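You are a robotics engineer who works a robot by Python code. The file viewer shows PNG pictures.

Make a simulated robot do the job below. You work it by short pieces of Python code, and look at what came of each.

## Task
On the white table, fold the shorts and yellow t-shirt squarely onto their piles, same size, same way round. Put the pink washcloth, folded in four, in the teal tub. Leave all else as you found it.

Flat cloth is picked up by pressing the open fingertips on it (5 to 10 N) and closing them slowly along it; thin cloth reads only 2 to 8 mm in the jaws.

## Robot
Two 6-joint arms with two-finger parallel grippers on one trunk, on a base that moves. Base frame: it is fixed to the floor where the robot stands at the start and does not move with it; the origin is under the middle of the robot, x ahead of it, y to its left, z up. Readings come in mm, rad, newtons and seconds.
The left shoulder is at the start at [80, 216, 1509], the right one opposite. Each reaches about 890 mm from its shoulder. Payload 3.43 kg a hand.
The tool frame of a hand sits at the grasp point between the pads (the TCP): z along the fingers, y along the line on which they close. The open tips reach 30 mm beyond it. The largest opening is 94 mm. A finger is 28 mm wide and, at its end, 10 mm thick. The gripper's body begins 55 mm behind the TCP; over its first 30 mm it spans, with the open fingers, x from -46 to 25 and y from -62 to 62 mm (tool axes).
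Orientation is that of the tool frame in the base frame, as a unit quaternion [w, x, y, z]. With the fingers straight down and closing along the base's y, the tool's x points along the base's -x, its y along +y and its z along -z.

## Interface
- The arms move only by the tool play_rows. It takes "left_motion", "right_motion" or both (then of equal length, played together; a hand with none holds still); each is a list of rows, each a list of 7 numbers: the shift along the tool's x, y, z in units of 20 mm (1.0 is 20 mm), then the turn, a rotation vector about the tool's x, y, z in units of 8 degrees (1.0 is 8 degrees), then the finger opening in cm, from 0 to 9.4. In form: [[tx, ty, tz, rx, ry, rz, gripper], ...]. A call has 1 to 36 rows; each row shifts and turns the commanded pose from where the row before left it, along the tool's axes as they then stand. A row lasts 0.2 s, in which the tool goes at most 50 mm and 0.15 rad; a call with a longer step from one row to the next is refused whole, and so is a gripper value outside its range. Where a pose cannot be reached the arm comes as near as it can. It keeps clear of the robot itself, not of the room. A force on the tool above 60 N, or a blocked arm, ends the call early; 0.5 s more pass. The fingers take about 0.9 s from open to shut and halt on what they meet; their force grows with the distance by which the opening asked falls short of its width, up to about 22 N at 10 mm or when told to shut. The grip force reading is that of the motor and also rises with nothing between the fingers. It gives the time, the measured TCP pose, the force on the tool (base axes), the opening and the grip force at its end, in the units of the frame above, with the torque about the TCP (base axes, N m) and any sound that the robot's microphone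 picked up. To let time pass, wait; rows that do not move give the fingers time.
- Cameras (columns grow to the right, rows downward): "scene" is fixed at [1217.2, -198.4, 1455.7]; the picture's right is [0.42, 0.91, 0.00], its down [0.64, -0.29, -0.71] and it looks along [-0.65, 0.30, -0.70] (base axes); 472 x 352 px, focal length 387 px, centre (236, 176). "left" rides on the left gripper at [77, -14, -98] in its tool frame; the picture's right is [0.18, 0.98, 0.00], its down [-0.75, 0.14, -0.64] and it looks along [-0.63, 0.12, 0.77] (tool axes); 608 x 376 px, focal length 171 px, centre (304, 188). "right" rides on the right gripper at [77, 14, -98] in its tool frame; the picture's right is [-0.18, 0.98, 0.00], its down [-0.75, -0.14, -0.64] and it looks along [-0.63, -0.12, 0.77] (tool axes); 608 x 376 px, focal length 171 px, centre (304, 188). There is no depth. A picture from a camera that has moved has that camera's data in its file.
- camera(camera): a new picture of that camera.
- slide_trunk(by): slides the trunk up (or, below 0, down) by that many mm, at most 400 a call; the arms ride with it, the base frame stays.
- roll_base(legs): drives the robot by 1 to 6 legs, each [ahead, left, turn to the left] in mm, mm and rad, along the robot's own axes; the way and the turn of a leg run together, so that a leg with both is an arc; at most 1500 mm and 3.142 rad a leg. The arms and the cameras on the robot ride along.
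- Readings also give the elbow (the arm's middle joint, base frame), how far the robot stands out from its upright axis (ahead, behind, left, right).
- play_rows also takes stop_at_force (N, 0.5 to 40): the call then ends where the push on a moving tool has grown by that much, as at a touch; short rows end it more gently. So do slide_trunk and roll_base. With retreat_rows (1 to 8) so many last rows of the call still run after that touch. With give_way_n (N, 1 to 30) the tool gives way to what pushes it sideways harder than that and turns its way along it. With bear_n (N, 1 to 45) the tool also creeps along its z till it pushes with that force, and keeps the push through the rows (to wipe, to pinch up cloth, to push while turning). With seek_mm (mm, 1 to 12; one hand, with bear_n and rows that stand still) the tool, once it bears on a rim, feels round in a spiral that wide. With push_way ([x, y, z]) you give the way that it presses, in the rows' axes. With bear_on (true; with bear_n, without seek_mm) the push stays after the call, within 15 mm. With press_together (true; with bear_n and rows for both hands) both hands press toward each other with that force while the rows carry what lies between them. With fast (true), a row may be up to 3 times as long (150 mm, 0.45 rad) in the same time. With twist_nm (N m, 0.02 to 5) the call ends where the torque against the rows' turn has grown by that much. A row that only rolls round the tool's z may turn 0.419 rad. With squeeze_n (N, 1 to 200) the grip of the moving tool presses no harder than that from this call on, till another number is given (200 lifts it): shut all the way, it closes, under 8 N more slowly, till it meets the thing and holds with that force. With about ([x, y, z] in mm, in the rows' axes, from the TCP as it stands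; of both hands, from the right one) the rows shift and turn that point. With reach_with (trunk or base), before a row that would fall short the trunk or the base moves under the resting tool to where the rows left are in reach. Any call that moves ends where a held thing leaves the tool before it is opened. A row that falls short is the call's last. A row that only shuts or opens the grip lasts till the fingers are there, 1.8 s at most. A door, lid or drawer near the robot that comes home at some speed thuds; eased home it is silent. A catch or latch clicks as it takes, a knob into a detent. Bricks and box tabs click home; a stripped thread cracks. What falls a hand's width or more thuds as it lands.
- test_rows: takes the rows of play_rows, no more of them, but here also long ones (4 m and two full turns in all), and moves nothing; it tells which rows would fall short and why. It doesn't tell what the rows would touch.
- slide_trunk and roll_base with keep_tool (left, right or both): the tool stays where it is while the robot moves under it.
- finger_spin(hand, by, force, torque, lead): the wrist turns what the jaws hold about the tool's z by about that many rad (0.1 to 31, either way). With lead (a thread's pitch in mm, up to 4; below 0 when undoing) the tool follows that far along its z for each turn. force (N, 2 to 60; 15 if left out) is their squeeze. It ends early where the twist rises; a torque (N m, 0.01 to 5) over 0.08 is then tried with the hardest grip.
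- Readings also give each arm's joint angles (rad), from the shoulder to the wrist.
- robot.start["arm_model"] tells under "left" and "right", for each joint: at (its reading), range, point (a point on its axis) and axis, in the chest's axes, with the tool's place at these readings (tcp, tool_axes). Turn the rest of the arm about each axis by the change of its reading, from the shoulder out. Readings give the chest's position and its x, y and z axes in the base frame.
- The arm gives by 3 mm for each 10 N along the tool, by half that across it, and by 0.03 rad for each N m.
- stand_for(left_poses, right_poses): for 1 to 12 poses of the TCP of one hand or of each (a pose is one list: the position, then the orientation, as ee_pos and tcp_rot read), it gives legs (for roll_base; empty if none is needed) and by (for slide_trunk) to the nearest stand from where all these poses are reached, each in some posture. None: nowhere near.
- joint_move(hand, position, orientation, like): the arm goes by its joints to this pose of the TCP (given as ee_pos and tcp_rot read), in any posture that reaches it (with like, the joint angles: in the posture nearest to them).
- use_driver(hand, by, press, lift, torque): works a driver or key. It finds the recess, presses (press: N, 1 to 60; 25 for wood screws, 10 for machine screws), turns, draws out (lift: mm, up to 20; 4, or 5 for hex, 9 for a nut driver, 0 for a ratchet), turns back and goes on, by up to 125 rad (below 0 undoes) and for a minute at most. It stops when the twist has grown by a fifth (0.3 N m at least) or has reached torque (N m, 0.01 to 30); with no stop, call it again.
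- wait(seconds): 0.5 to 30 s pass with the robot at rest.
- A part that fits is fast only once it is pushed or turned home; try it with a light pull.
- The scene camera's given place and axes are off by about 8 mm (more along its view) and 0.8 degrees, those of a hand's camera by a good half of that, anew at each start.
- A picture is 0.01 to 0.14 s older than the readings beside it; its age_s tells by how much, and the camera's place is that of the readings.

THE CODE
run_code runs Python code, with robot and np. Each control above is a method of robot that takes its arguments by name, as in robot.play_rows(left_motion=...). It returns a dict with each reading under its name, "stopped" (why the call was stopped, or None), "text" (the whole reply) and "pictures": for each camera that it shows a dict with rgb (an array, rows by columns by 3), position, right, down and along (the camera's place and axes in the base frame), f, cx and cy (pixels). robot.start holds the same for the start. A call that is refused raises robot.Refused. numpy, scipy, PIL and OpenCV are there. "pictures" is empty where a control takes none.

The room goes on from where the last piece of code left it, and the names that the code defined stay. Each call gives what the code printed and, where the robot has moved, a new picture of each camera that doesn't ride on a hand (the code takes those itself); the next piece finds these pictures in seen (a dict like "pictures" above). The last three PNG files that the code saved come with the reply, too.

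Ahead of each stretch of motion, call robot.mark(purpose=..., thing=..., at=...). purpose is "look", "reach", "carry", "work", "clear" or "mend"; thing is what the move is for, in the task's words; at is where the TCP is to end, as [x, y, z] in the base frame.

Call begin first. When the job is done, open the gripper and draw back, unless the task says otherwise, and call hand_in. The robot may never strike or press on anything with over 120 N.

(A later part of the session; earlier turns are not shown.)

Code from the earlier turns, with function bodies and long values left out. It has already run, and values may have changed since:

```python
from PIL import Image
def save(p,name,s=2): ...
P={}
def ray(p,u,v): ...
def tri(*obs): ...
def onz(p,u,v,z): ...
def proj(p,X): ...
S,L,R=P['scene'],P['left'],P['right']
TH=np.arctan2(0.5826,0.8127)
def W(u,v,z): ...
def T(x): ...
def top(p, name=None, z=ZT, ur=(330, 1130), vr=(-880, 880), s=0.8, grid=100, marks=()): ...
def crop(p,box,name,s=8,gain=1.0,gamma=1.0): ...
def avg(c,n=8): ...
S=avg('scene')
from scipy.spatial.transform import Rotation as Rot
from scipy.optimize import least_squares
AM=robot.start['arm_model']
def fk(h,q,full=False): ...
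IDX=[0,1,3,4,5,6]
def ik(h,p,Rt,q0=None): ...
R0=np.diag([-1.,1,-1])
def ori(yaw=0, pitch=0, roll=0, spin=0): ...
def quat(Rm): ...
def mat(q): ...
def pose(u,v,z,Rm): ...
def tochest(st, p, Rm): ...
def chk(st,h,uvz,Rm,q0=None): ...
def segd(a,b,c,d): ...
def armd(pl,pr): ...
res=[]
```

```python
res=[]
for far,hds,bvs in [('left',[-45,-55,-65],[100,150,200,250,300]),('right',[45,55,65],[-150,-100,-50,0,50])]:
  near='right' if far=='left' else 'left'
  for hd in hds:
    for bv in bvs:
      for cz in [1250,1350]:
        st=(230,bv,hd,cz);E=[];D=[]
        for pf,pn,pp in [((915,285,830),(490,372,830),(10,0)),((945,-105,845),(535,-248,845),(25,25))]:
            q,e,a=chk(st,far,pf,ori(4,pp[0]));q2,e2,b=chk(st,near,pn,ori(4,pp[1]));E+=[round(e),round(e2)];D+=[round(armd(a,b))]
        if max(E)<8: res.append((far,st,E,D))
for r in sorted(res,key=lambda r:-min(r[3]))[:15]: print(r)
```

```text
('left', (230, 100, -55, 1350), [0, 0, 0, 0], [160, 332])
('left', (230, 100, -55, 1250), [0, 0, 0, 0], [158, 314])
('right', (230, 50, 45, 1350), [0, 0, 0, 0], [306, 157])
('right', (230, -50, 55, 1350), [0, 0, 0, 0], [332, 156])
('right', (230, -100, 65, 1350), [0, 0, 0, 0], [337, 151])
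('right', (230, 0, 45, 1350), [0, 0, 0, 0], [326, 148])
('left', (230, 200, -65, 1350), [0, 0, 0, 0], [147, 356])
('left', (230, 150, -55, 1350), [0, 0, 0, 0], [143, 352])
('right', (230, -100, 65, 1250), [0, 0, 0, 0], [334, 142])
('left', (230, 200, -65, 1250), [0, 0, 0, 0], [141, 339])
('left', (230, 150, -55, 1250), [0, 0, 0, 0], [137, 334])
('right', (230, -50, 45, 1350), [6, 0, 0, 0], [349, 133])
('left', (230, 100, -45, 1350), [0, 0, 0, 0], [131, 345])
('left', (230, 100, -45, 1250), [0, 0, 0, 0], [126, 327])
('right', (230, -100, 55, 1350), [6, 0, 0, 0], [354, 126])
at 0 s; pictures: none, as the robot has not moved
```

```python
from scipy.interpolate import PchipInterpolator
from scipy.spatial.transform import Slerp
ST=dict(robot.start)
GR={'left':9.4,'right':9.4}
def upd(r):
    for k,v in r.items():
        if k not in('pictures','text'): ST[k]=v
    return r
def cur(h): return np.array(ST[h+'_ee_pos'],float),mat(ST[h+'_tcp_rot'])
def base():
    c=T(ST['chest position']);ax=ST['chest axes'][0];return (c[0],c[1],np.degrees(np.arctan2(ax[1],ax[0])-TH),c[2])
def show(r=None):
    if r is not None and r.get('stopped'): print('STOPPED',r['stopped'])
    if r is not None:
        for ln in r['text'].split('\n'):
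            if not any(ln.startswith(k) for k in('t:','left_','right_','trunk travel','robot x','stands out','chest ')): print('  >',ln[:400])
    for h in('left','right'):
        p,Rm=cur(h);print(h,T(p).round(1),'zdir',T(Rm[:,2]).round(2),'ydir',T(Rm[:,1]).round(2),'F',T(ST[h+'_ft_force']).round(1),'w',ST[h+'_grip_width'],'gf',ST[h+'_grip_force'],'q',np.round(ST[h+'_joint angles'],2))
    print('base',np.round(base(),1),'t',ST['t'])
def rows_from(p,Rm,seq):
    out=[]
    for p2,R2,g in seq:
        d=Rm.T@(p2-p)/20;rv=np.degrees(Rot.from_matrix(Rm.T@R2).as_rotvec())/8
        out.append([float(a) for a in d]+[float(a) for a in rv]+[float(np.clip(g,0,9.4))]);p,Rm=p2,R2
    return out
def plan(way,step=40,rstep=0.13,n=None,ease=True):
    # way: {hand:[(uvz,R or None,grip or None),...]} equal counts; smooth path through the points
    K={}
    for h,w in way.items():
        p,Rm=cur(h);ps=[p];Rs=[Rm];gs=[GR[h]]
        for a in w:
            ps.append(ps[-1] if a[0] is None else W(*a[0]));Rs.append(Rs[-1] if a[1] is None else a[1]);gs.append(gs[-1] if a[2] is None else a[2])
        K[h]=(np.array(ps),Rot.from_matrix(np.array(Rs)),np.array(gs,float))
    dur=np.max([np.maximum(np.linalg.norm(np.diff(k[0],axis=0),axis=1)/step,(k[1][1:]*k[1][:-1].inv()).magnitude()/rstep) for k in K.values()],0)
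    dur=np.maximum(dur,0.7);tt=np.r_[0,np.cumsum(dur)]
    N=n or int(np.ceil(tt[-1]))+(2 if ease else 0)
    while True:
        w=np.ones(N)
        if ease and N>=4: w[0]=w[-1]=.4;w[1]=w[-2]=.8
        ts=np.minimum(np.cumsum(w)/w.sum()*tt[-1],tt[-1]);out={};seqs={};ok=True
        for h,(ps,Rs,gs) in K.items():
            Pp=PchipInterpolator(tt,np.array([T(a) for a in ps]))(ts);RR=Slerp(tt,Rs)(ts).as_matrix();G=np.interp(ts,tt,gs)
            seqs[h]=[(W(*a),b,c) for a,b,c in zip(Pp,RR,G)];rw=rows_from(*cur(h),seqs[h]);out[h+'_motion']=rw;a=np.array(rw)
            if np.linalg.norm(a[:,:3],axis=1).max()*20>49 or np.radians(np.linalg.norm(a[:,3:6],axis=1).max()*8)>0.148: ok=False
        if ok: return out
        N+=1
def test(way,**k):
    o=plan(way,**k);n=len(list(o.values())[0]);print(n,'rows:',robot.test_rows(**{a:b[:36] for a,b in o.items()})['text'])
def go(way,step=40,rstep=0.13,n=None,ease=True,quiet=False,**kw):
    o=plan(way,step,rstep,n,ease);N=len(list(o.values())[0])
    for i in range(0,N,36):
        r=upd(robot.play_rows(**{a:b[i:i+36] for a,b in o.items()},**kw))
        for a,b in o.items(): GR[a[:-7]]=b[i:i+36][-1][6]
        if r['stopped']: break
    if not quiet or r['stopped']: show(r)
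    return r
def reltest(st,targets):
    # test poses as if the base stood at st
    b=base();Rn=Rot.from_euler('z',TH+np.radians(b[2])).as_matrix();on=W(b[0],b[1],b[3]);o={}
    for h,ws in targets.items():
        seq=[]
        for uvz,Rm in ws:
            p,Rc,_,_=tochest(st,W(*uvz),Rm);seq.append((Rn@p+on,Rn@Rc,GR[h]))
        o[h+'_motion']=rows_from(*cur(h),seq)
    return robot.test_rows(**o)['text']
for st in [(230,0,35,1350),(230,60,35,1350),(230,120,35,1350),(230,100,25,1350)]:
    print(st,reltest(st,{'right':[((915,285,830),ori(4,10))],'left':[((480,372,830),ori(4,0))]}))
for st in [(230,-250,35,1350),(230,-320,35,1350),(230,-400,35,1350),(230,-300,45,1350)]:
    print(st,reltest(st,{'right':[((945,-105,845),ori(4,25))],'left':[((525,-248,845),ori(4,20))]}))
print(T(onz(S,490/3,388/3,0)),T(onz(S,690/3,365/3,0)),T(onz(S,560/3,315/3,0)))
```

```text
(230, 0, 35, 1350) right hand would fall short: row 1 (row 1: the arm is stretched; short by 13.0 mm and 0.035 rad; the last pose is in reach with the trunk moved by -50.0 mm; with reach_with the robot looks for a place from which the rows are in reach)
(230, 60, 35, 1350) every row is in reach
(230, 120, 35, 1350) every row is in reach
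(230, 100, 25, 1350) every row is in reach
(230, -250, 35, 1350) left hand would fall short: row 1 (row 1: the arm would meet the robot's body; short by 98.0 mm and 0.122 rad; no clear posture reaches the last pose from here; it does with the base -71.0 mm ahead and -71.0 to the left; it does with the tool turned by [-0.419, 0.262, -0.175] rad about the base axes; with reach_with the robot looks for a place from which the rows are in reach)
(230, -320, 35, 1350) left hand would fall short: row 1 (row 1: the arm would meet the robot's body; short by 26.0 mm and 0.035 rad; no clear posture reaches the last pose from here; it does with the base -100.0 mm ahead and 0.0 to the left; it does with the tool turned by [-0.209, 0.122, -0.087] rad about the base axes; with reach_with the robot looks for a place from which the rows are in reach)
(230, -400, 35, 1350) every row is in reach
(230, -300, 45, 1350) left hand would fall short: row 1 (row 1: the arm would meet the robot's body; short by 90.0 mm and 0.14 rad; no clear posture reaches the last pose from here; it does with the base -71.0 mm ahead and -71.0 to the left; it does with the tool turned by [-0.367, 0.332, -0.175] rad about the base axes; with reach_with the robot looks for a place from which the rows are in reach)
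[-449.92145134  549.93606371    0.        ] [-135.43463031  819.55669664    0.        ] [-476.20359294  835.68301752    0.        ]
at 0 s; pictures: scene
```

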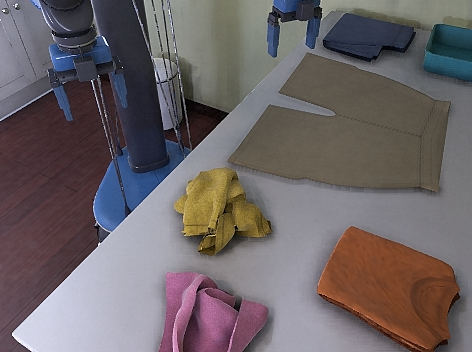

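```python
def leg_to(u,v,hd):
    b=base();d=W(u-b[0],v-b[1],0)[:2];a=TH+np.radians(b[2]);th=np.radians(hd-b[2])
    d=np.array([[np.cos(a),np.sin(a)],[-np.sin(a),np.cos(a)]])@d
    if abs(th)>1e-3:
        Vm=np.array([[np.sin(th),-(1-np.cos(th))],[1-np.cos(th),np.sin(th)]])/th;d=np.linalg.solve(Vm,d)
    return [float(d[0]),float(d[1]),float(th)]
def drive(u,v,hd,**kw):
    r=upd(robot.roll_base(legs=[leg_to(u,v,hd)],**kw));show(r);return r
def trunk(z,**kw):
    r=upd(robot.slide_trunk(by=float(z-base()[3]),**kw));show(r);return r
def mark(purpose,thing,uvz): robot.mark(purpose=purpose,thing=thing,at=[float(a) for a in W(*uvz)])
def cams(ns=('left','right'),n=3,s=2,rot=True,sv=True):
    global L,R,S
    for c in ns:
        p=avg(c,n);P[c]=p
        if sv:
            im=Image.fromarray(p['rgb']);k=3 if c=='scene' else s
            im=im.resize((im.width*k,im.height*k),Image.LANCZOS);im.save(c+'.png')
    L,R,S=P['left'],P['right'],P['scene']
S0=S
mark('reach','shorts',(915,285,830))
drive(230,30,35)
cams()
top(L,'a.png',z=822,ur=(400,1100),vr=(250,850),s=1.6,grid=50);
```

```text
left [ 465.7  532.7 1042.9] zdir [ 0. -0. -1.] ydir [-0.56  0.83 -0.  ] F [-1.4  0.6  0.1] w 94.0 gf 0.0 q [ 0.19  0.16  0.    1.81  0.   -1.97 -0.19]
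right [ 766.5  169.4 1037.7] zdir [ 0. -0. -1.] ydir [-0.55  0.83 -0.  ] F [ 0.3 -0.5 -1.2] w 94.0 gf 0.1 q [-0.09  0.27  0.    1.64 -0.   -1.92  0.09]
base [ 232.9   26.2   33.7 1508.4] t 3.6
at 4 s; pictures: scene, left.png, right.png, a.png
```

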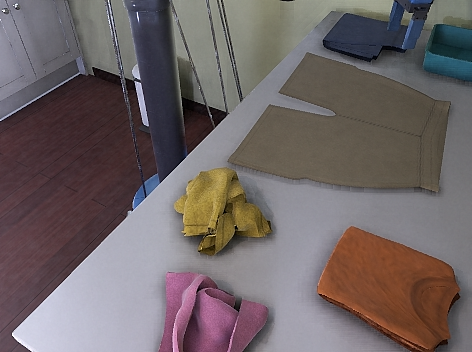

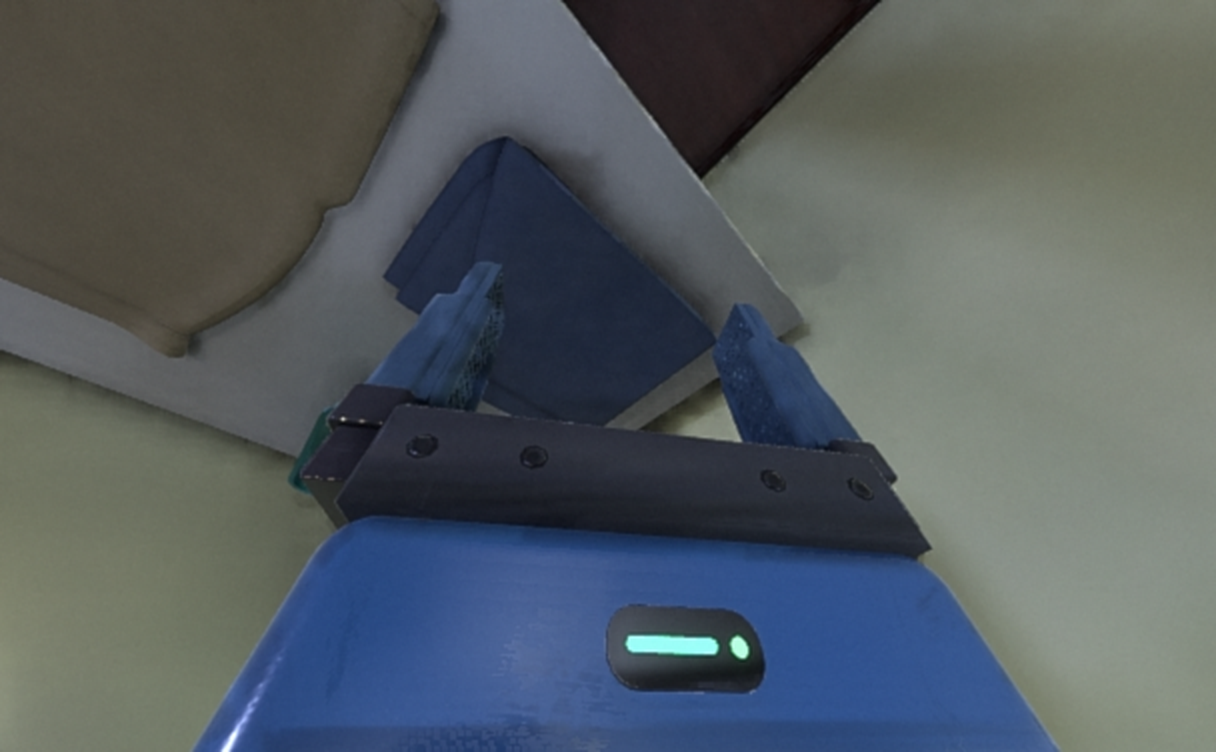

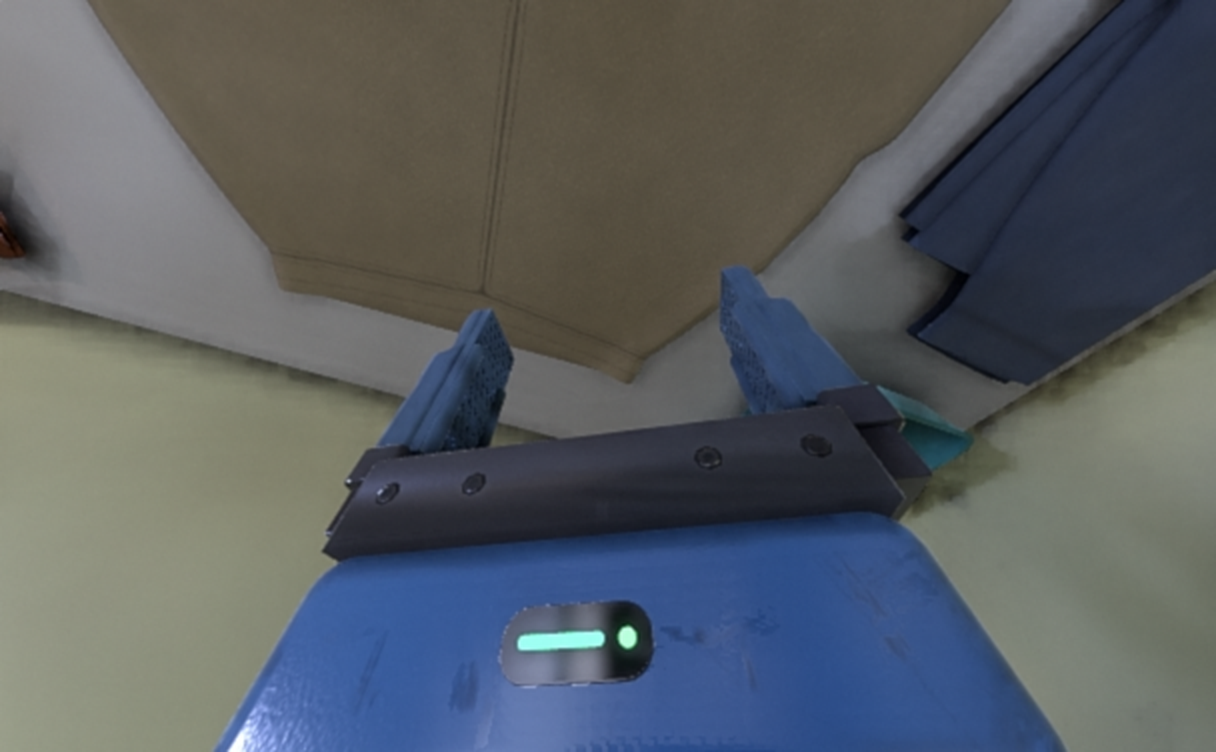

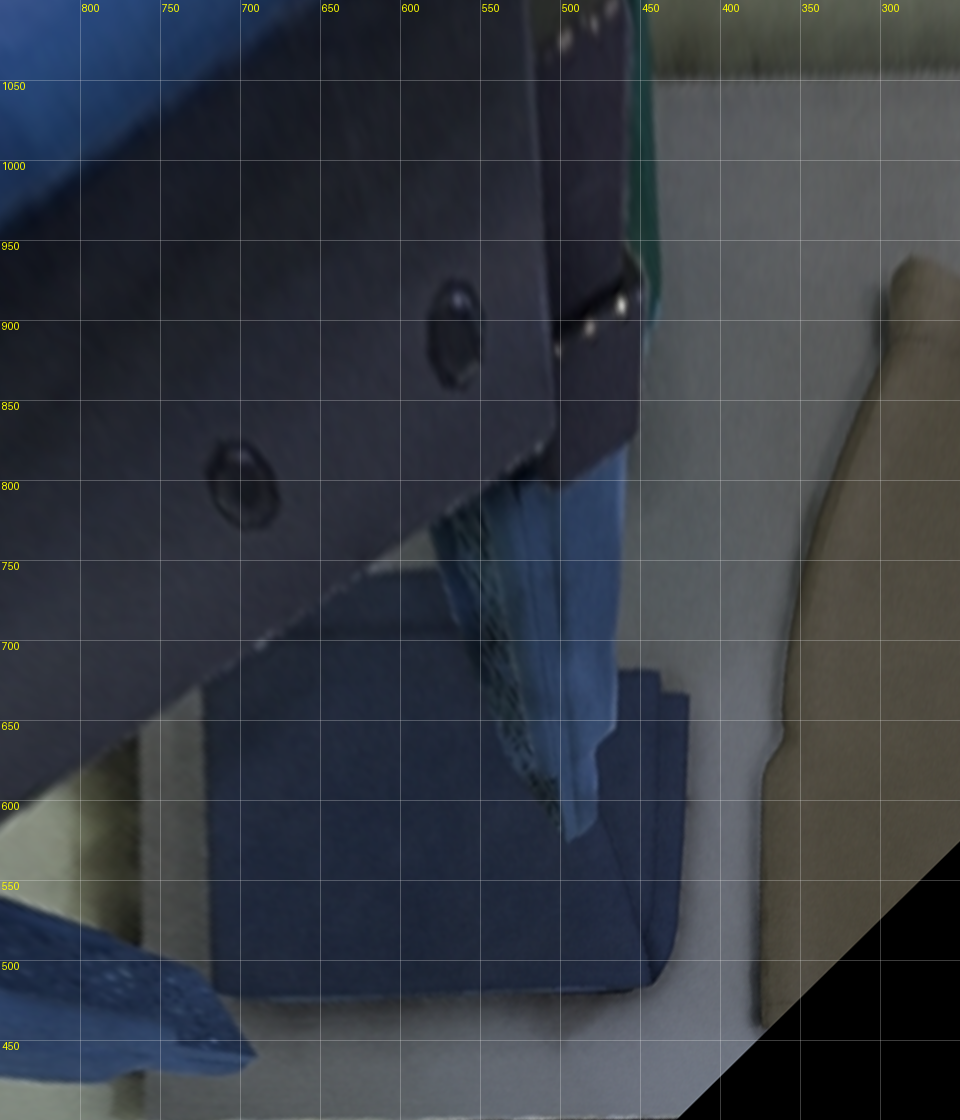

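```python
def tT(*o):
    x,e=tri(*o);return T(x).round(1),e
print('near-left',tT((L,358,171.5),(S0,346.5,13)))
print('near-right',tT((L,252.5,69),(S0,323.5,39.8)))
print('far-left',tT((R,514,192.5),(S0,413.7,27.5)))
print('far-right',tT((R,458.5,168),(S0,404.5,48.5)))
print('hem',tT((L,192,138.5),(R,450,107.5),(S0,371,58.3)),tT((L,192,138.5),(R,450,107.5)))
print('waist corner',tT((L,91,178),(R,315,191)),tT((R,315,191),(S0,1352/3,305/3)))
print('band',tT((L,95,168),(R,322,180)))
print('table corner',tT((L,402,161),(S0,997/3,34/3)))
print('hem corner',tT((L,220,6),(S0,922/3,157/3)))
top(R,'a.png',z=803,ur=(550,1100),vr=(-250,800),s=1.2,grid=50)
top(L,'b.png',z=803,ur=(380,1100),vr=(50,850),s=1.2,grid=50);
```

```text
near-left (array([480.4, 709.5, 833.2]), [1.0, 1.0])
near-right (array([484.7, 442.7, 831.2]), [0.1, 0.1])
far-left (array([744.6, 690.6, 837.9]), [0.9, 0.9])
far-right (array([750.6, 521.7, 828.7]), [1.4, 1.4])
hem (array([669.2, 415.8, 814.8]), [3.6, 6.3, 4.5]) (array([672.3, 416.2, 808.5]), [3.4, 3.4])
waist corner (array([950.5, 280.6, 804. ]), [3.6, 3.6]) (array([940.6, 274.5, 815.6]), [2.4, 2.4])
band (array([912.7, 281.8, 800.9]), [2.8, 2.8])
table corner (array([400.8, 781.9, 799.8]), [1.2, 1.2])
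hem corner (array([458.9, 369.3, 808.8]), [3.0, 3.0])
at 4 s; pictures: a.png, b.png
```

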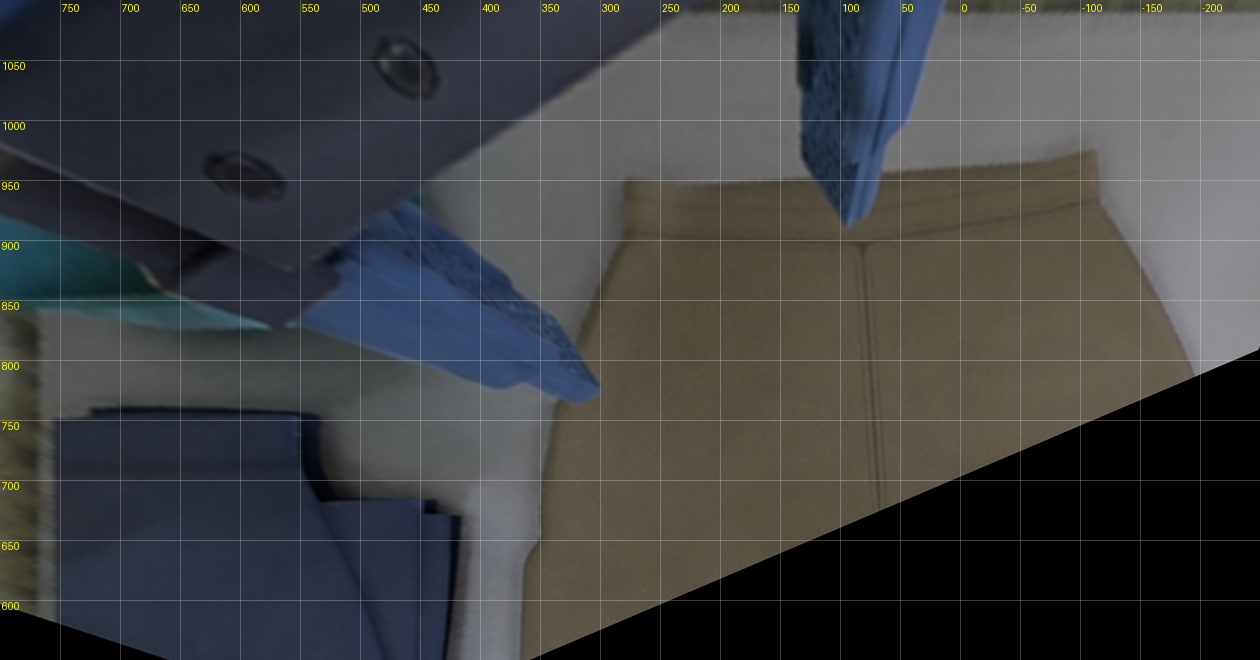

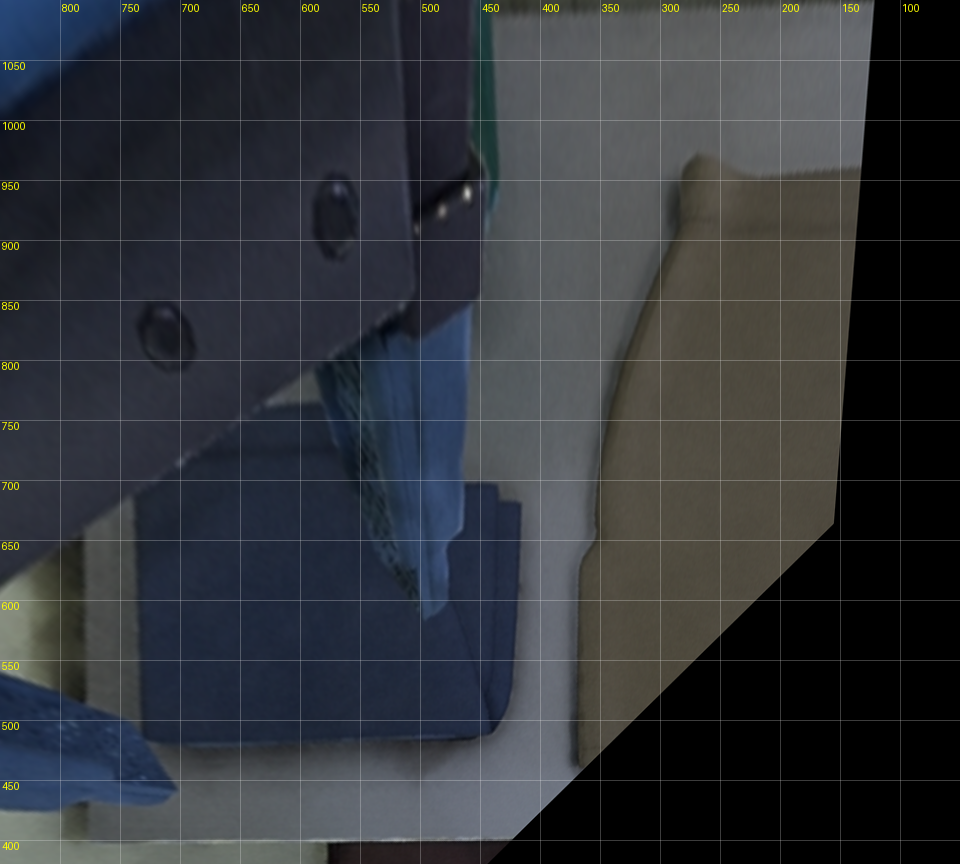

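```python
test({'left':[((482,358,1035),ori(4,0),4.6)],'right':[((915,270,1050),ori(4,10),4.6)]})
test({'left':[((482,358,1035),ori(4,8),4.6)],'right':[((915,270,1050),ori(4,10),4.6)]})
for cz in (1340,1320,1300):
    print(cz,reltest((233,26,33.7,cz),{'right':[((912,270,820),ori(4,8))],'left':[((482,358,820),ori(4,0))]}))
    print(cz,reltest((233,26,33.7,cz),{'right':[((920,220,940),ori(4,20))],'left':[((492,230,980),ori(4,15))]}))
```

```text
7 rows: every row is in reach
7 rows: every row is in reach
1340 every row is in reach
1340 left hand would fall short: row 1 (row 1: joint 5 at its end (1 is at the shoulder); short by 253.0 mm and 0.454 rad; no clear posture reaches the last pose from here; it does with the base -200.0 mm ahead and 0.0 to the left; it does with the tool turned by [0.262, -0.035, 0.052] rad about the base axes; with reach_with the robot looks for a place from which the rows are in reach)
1320 every row is in reach
1320 left hand would fall short: row 1 (row 1: joint 5 at its end (1 is at the shoulder); short by 271.0 mm and 0.471 rad; no clear posture reaches the last pose from here; it does with the base -300.0 mm ahead and 0.0 to the left; it does with the tool turned by [0.262, -0.035, 0.052] rad about the base axes; with reach_with the robot looks for a place from which the rows are in reach)
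1300 every row is in reach
1300 left hand would fall short: row 1 (row 1: joint 5 at its end (1 is at the shoulder); short by 290.0 mm and 0.506 rad; no clear posture reaches the last pose from here; it does with the base -300.0 mm ahead and 0.0 to the left; it does with the tool turned by [0.506, -0.052, 0.087] rad about the base axes; with reach_with the robot looks for a place from which the rows are in reach)
at 4 s; pictures: scene
```

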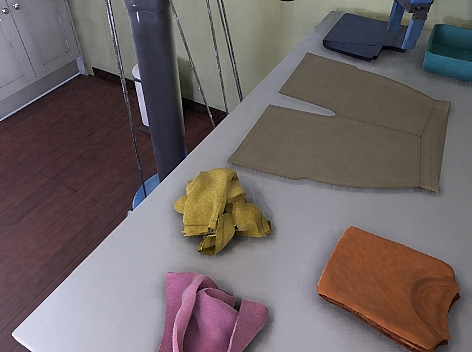

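```python
mark('reach','shorts',(915,270,860))
go({'left':[((482,358,1025),ori(4,0),4.6)],'right':[((912,270,1028),ori(4,6),4.6)]})
trunk(base()[3]-165)
cams()
```

```text
> left joints allow a turn about the tool's z of: [2.618, -3.142]
  > right joints allow a turn about the tool's z of: [2.269, -3.491]
left [ 482.4  359.1 1024.6] zdir [-0.  0. -1.] ydir [-0.07  1.    0.  ] F [1.7 3.  0.3] w 46.0 gf 0.1 q [-0.25 -0.07  0.    2.02 -0.   -1.96 -0.27]
right [ 912.   270.9 1027.7] zdir [ 0.1   0.01 -0.99] ydir [-0.07  1.    0.  ] F [ 0.4 -0.8  0.1] w 46.4 gf 0.1 q [-0.09  0.81  0.    0.7  -0.06 -1.43  0.61]
base [ 233.2   27.6   33.7 1508.4] t 5.5
left [481.8 359.2 860.4] zdir [ 0.  0. -1.] ydir [-0.07  1.    0.  ] F [1.  1.5 1.2] w 46.0 gf 0.1 q [-0.25 -0.07  0.    2.03 -0.   -1.96 -0.27]
right [912.2 270.7 863.3] zdir [ 0.1   0.01 -0.99] ydir [-0.07  1.    0.  ] F [ 0.  -0.3 -1.5] w 46.4 gf 0.0 q [-0.09  0.81  0.    0.71 -0.06 -1.43  0.61]
base [ 233.1   27.5   33.7 1343.6] t 8.1
at 8 s; pictures: scene, left.png, right.png
```

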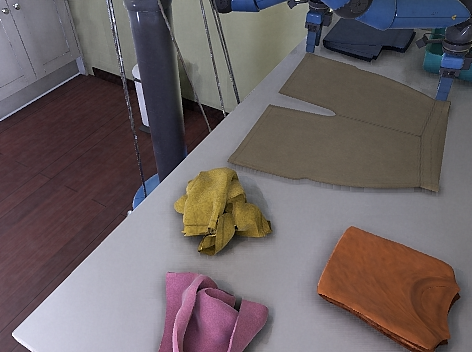

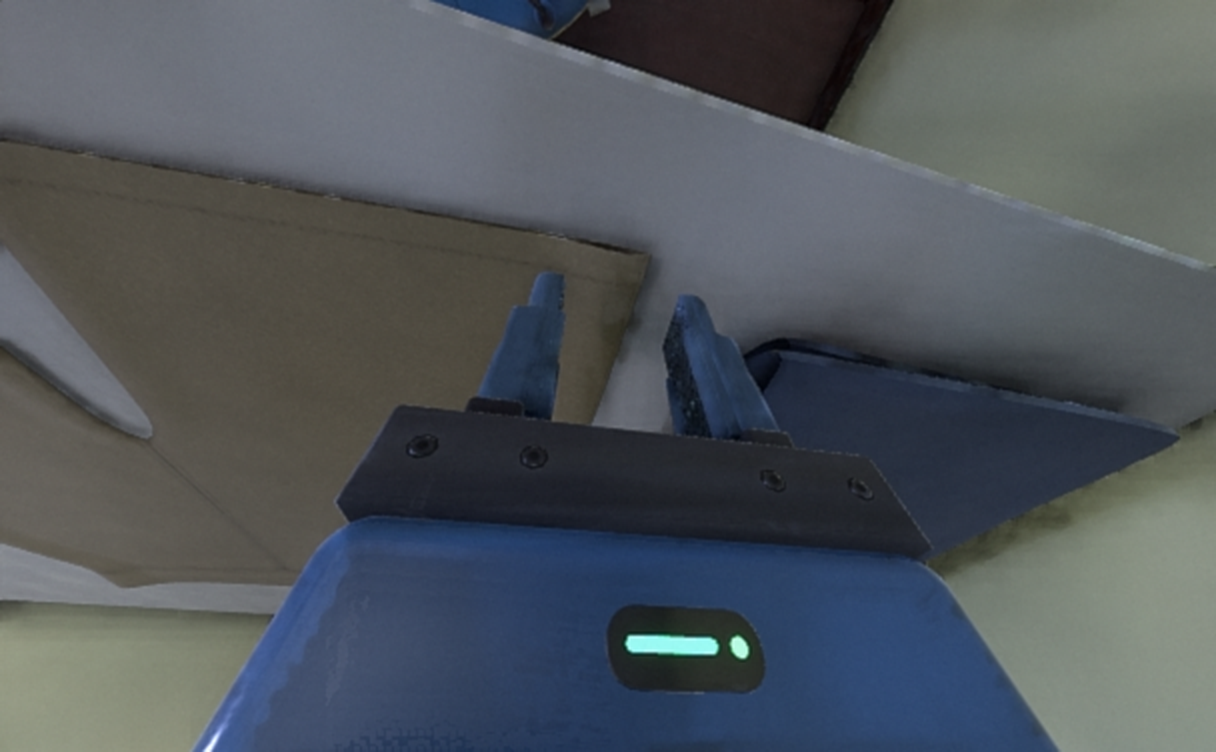

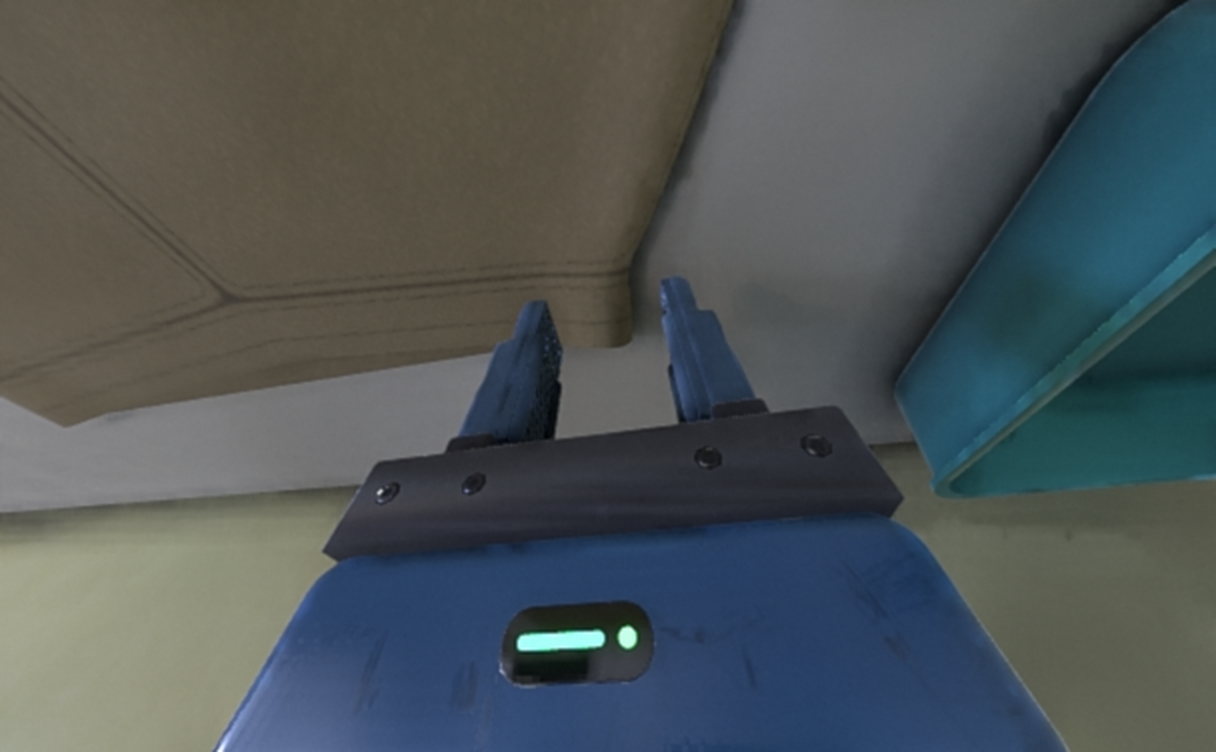

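```python
def at(p,x,y,z=803,s=2): return T(onz(p,x/s,y/s,z)).round(1)
print(at(R,630,270,806),at(R,630,342,806),at(R,898,390,800),at(L,648,255),at(L,600,410),at(L,150,437))
print(tT((R,315,172),(S0,1352/3,305/3)))
def tips(h):
    p,Rm=cur(h);w=ST[h+'_grip_width'];return [T(p+Rm@np.array([a,b*w/2,30])) for a in(-14,14) for b in(-1,1)]
top(R,'a.png',z=804,ur=(800,1080),vr=(100,520),s=2,grid=50,marks=tips('right'))
top(L,'b.png',z=803,ur=(380,700),vr=(150,570),s=2,grid=50,marks=tips('left'));
```

```text
[904.5 283.8 806. ] [948.2 280.7 806. ] [1020.5  460.1  800. ] [458.3 371.5 803. ] [561.1 374.2 803. ] [664.5  80.3 803. ]
(array([942.6, 280.6, 814.2]), [0.0, 0.0])
at 8 s; pictures: a.png, b.png
```

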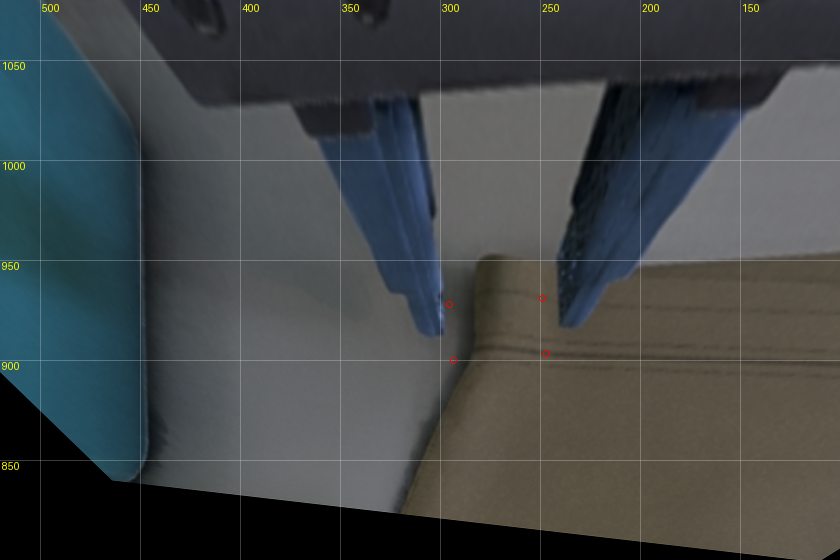

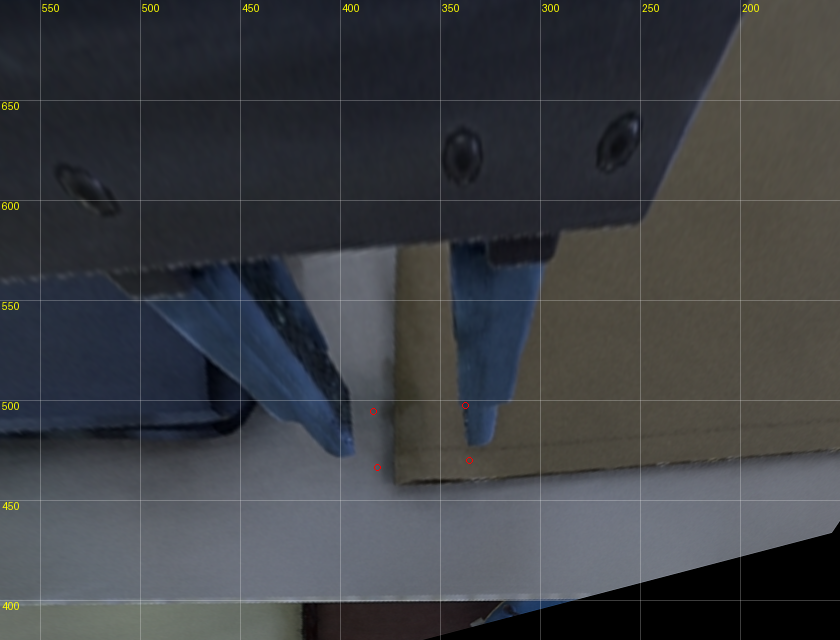

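```python
def pinch(hands,f=7,npress=5,nclose=8,quiet=False,**kw):
    o={}
    for h in hands:
        g=GR[h];o[h+'_motion']=[[0,0,0,0,0,0,g]]*npress+[[0,0,0,0,0,0,float(a)] for a in np.linspace(g,0,nclose+1)[1:]]+[[0,0,0,0,0,0,0]]*2
    r=upd(robot.play_rows(**o,bear_n=f,**kw))
    for h in hands: GR[h]=0
    if not quiet: show(r)
    return r
mark('reach','shorts',(915,270,830))
go({'left':[((484,358,836),None,None)],'right':[((915,269,838),None,None)]},step=15)
pinch(['left','right'])
cams()
```

```text
> left joints allow a turn about the tool's z of: [2.618, -3.142]
  > right joints allow a turn about the tool's z of: [2.269, -3.491]
left [484.4 357.2 835.5] zdir [ 0.  0. -1.] ydir [-0.07  1.    0.  ] F [0.6 1.  0.7] w 46.0 gf 0.2 q [-0.26 -0.08  0.    1.96 -0.   -1.88 -0.26]
right [914.5 268.9 837.3] zdir [ 0.1   0.01 -0.99] ydir [-0.07  1.    0.  ] F [-0.3  0.2 -1. ] w 46.4 gf 0.1 q [-0.08  0.86  0.    0.53 -0.06 -1.3   0.61]
base [ 233.2   27.6   33.7 1343.6] t 9.4
  > left joints allow a turn about the tool's z of: [2.618, -3.142]
  > right joints allow a turn about the tool's z of: [2.269, -3.491]
left [484.4 357.4 832.8] zdir [ 0.  0. -1.] ydir [-0.07  1.    0.  ] F [ 1.7 -1.   7.2] w 3.2 gf 22.6 q [-0.25 -0.08  0.    1.95  0.   -1.87 -0.27]
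right [915.6 268.7 833.6] zdir [ 0.11  0.01 -0.99] ydir [-0.07  1.   -0.  ] F [-0.8 -0.6  6.9] w 8.0 gf 4.0 q [-0.08  0.89  0.    0.45 -0.06 -1.26  0.62]
base [ 232.1   26.5   33.7 1343.6] t 18.6
at 19 s; pictures: scene, left.png, right.png
```

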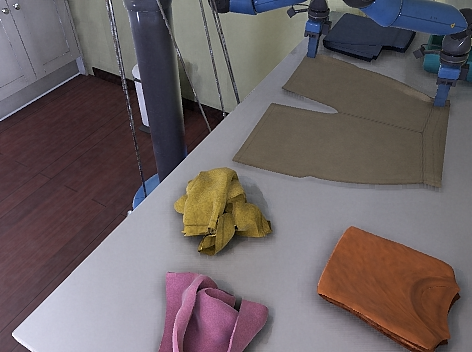

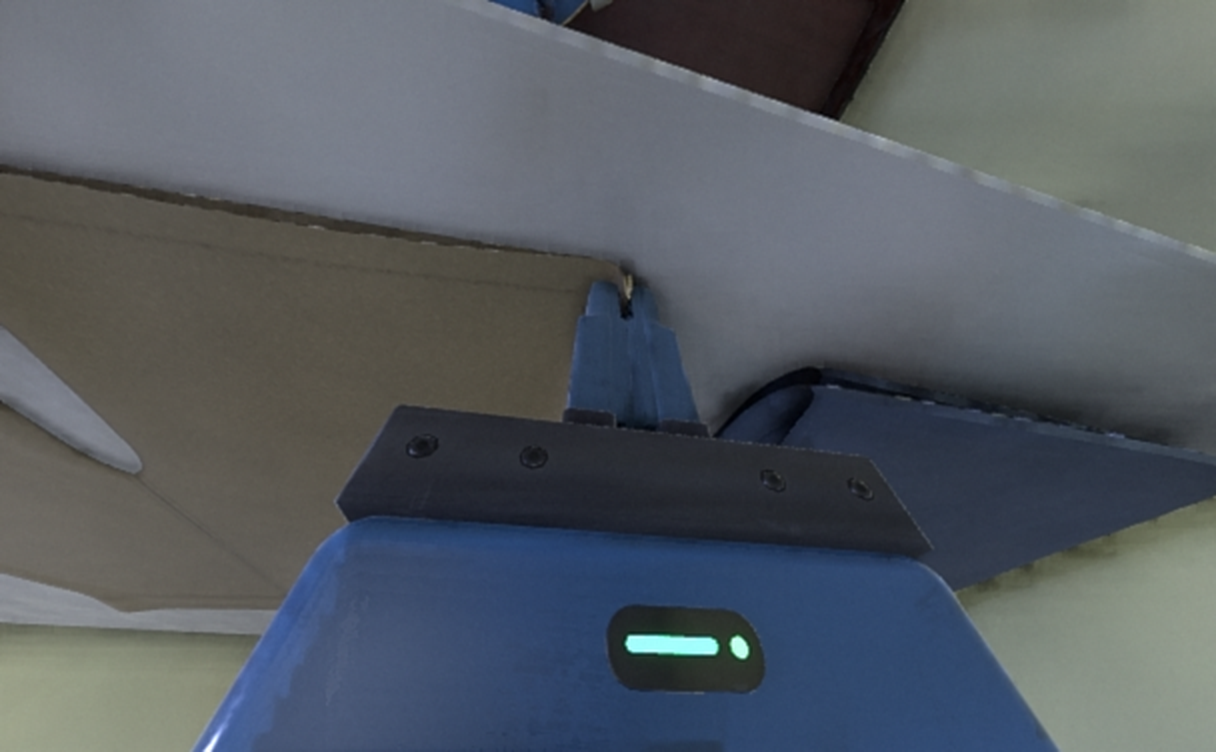

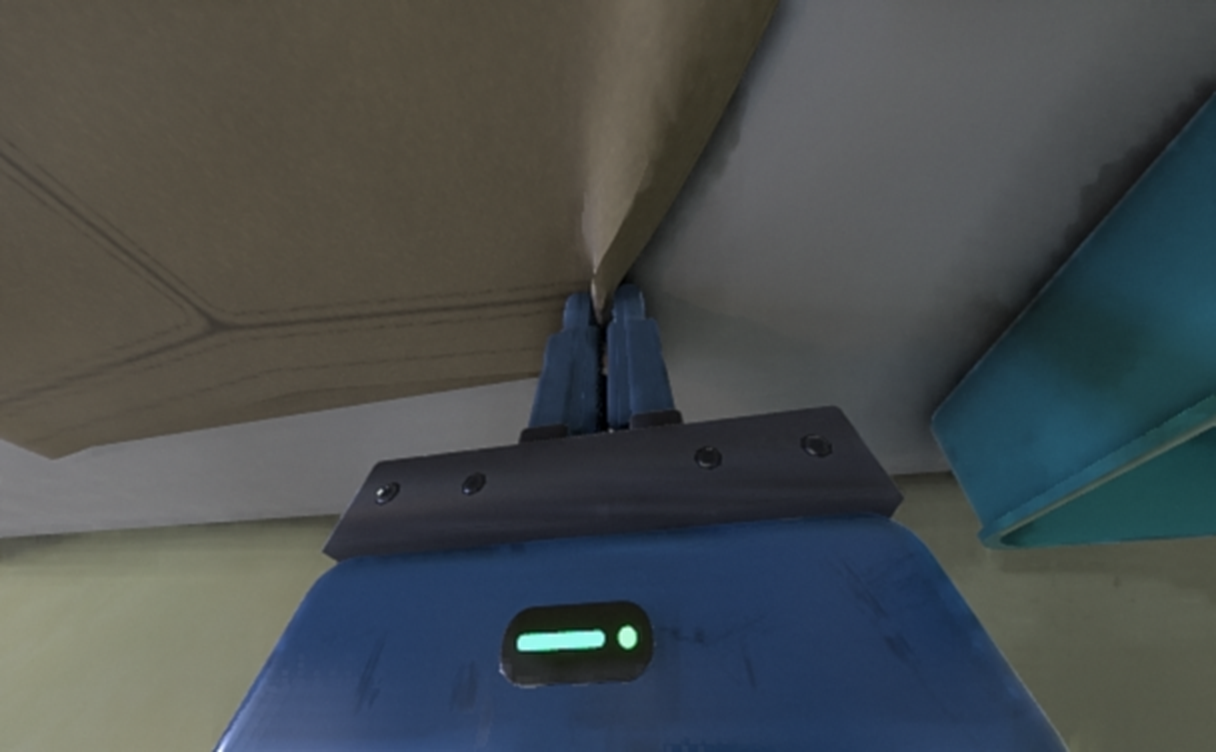

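```python
r=robot.camera(camera='scene');print(r['text'])
S=avg('scene',3)
top(S,'a.png',z=803,ur=(400,1030),vr=(-300,430),s=1.6,grid=50);
```

```text
taken
at 19 s; pictures: a.png
```

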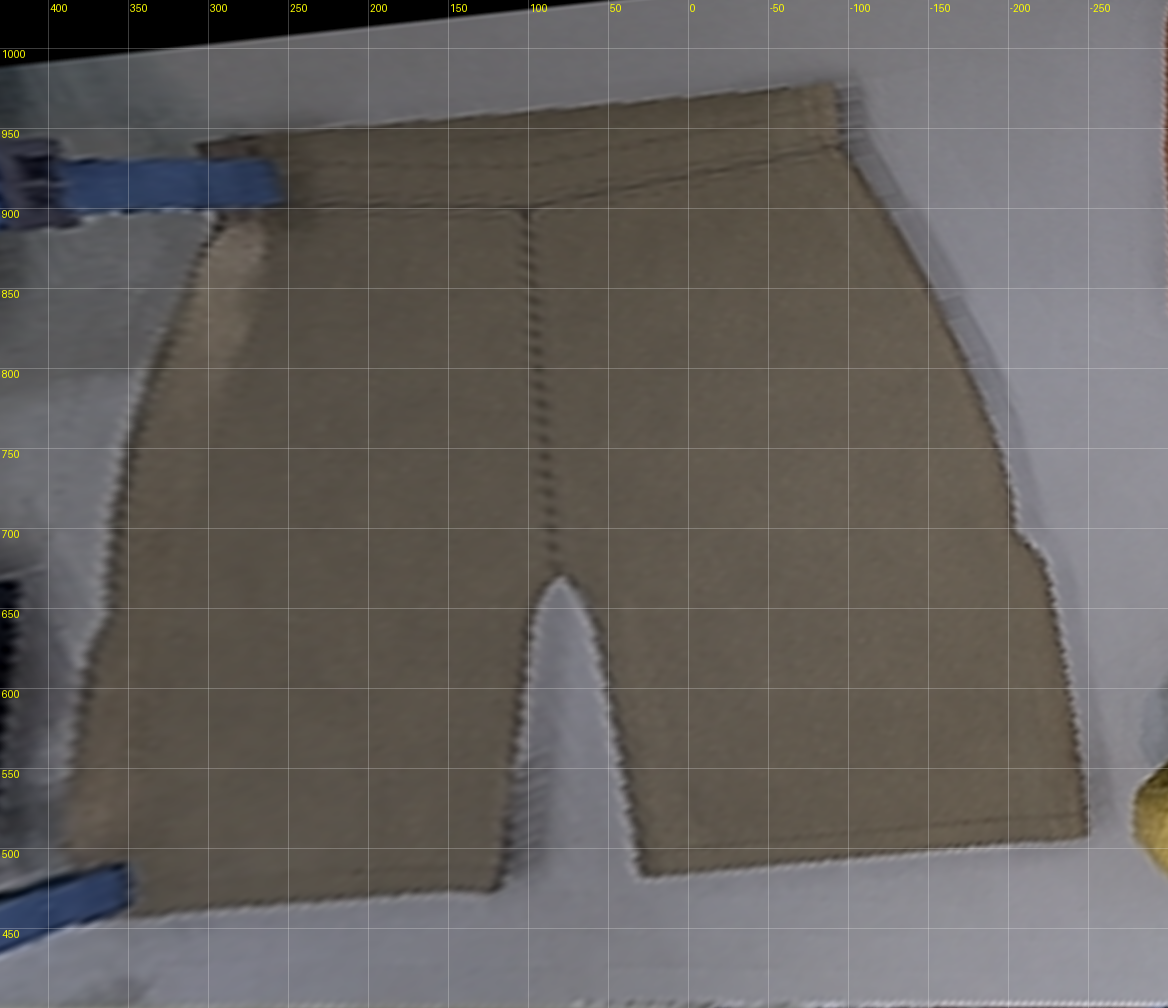

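```python
for z,p in [(960,25),(990,35),(1010,40)]:
    test({'left':[((490,320,900),ori(4,p*.45),0),((500,215,z),ori(10,p),0)],'right':[((917,255,885),ori(4,12),0),((922,220,935),ori(4,18),0)]},step=25)
```

```text
10 rows: every row is in reach
11 rows: every row is in reach
12 rows: every row is in reach
at 19 s; pictures: scene
```

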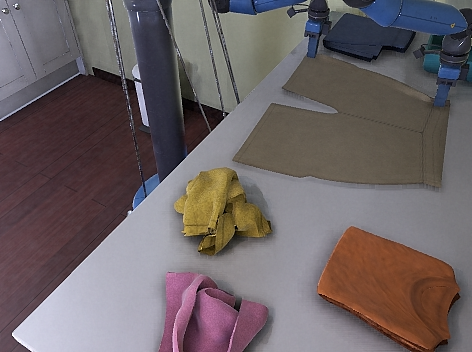

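```python
def tp(u,v,z,Rm,g=None,d=28):
    # waypoint given by the fingertips' place
    return (tuple(T(W(u,v,z)-d*Rm[:,2])),Rm,g)
def tip(h,d=28):
    p,Rm=cur(h);return T(p+d*Rm[:,2]).round(1)
mark('work','shorts',(922,220,935))
go({'left':[tp(488,325,875,ori(4,12),0),tp(502,215,970,ori(8,32),0)],'right':[tp(920,256,855,ori(4,12),0),tp(924,218,910,ori(4,18),0)]},step=22)
cams(('scene','left','right'))
```

```text
> left joints allow a turn about the tool's z of: [3.316, -2.618]
  > right joints allow a turn about the tool's z of: [2.443, -3.491]
left [488.  213.6 991.7] zdir [ 0.52  0.07 -0.85] ydir [-0.14  0.99 -0.  ] F [-0.5 -0.3 -1.3] w 2.8 gf 21.8 q [-0.84 -0.25  0.    2.55 -0.2  -1.77  0.3 ]
right [915.6 217.4 933.1] zdir [ 0.3   0.02 -0.95] ydir [-0.08  1.    0.  ] F [-0.4 -0.9 -1.6] w 4.8 gf 22.1 q [-0.05  0.57  0.    1.34 -0.16 -1.64  0.53]
base [ 233.5   27.6   33.7 1343.6] t 21.7
at 23 s; pictures: scene, scene.png, left.png, right.png
```

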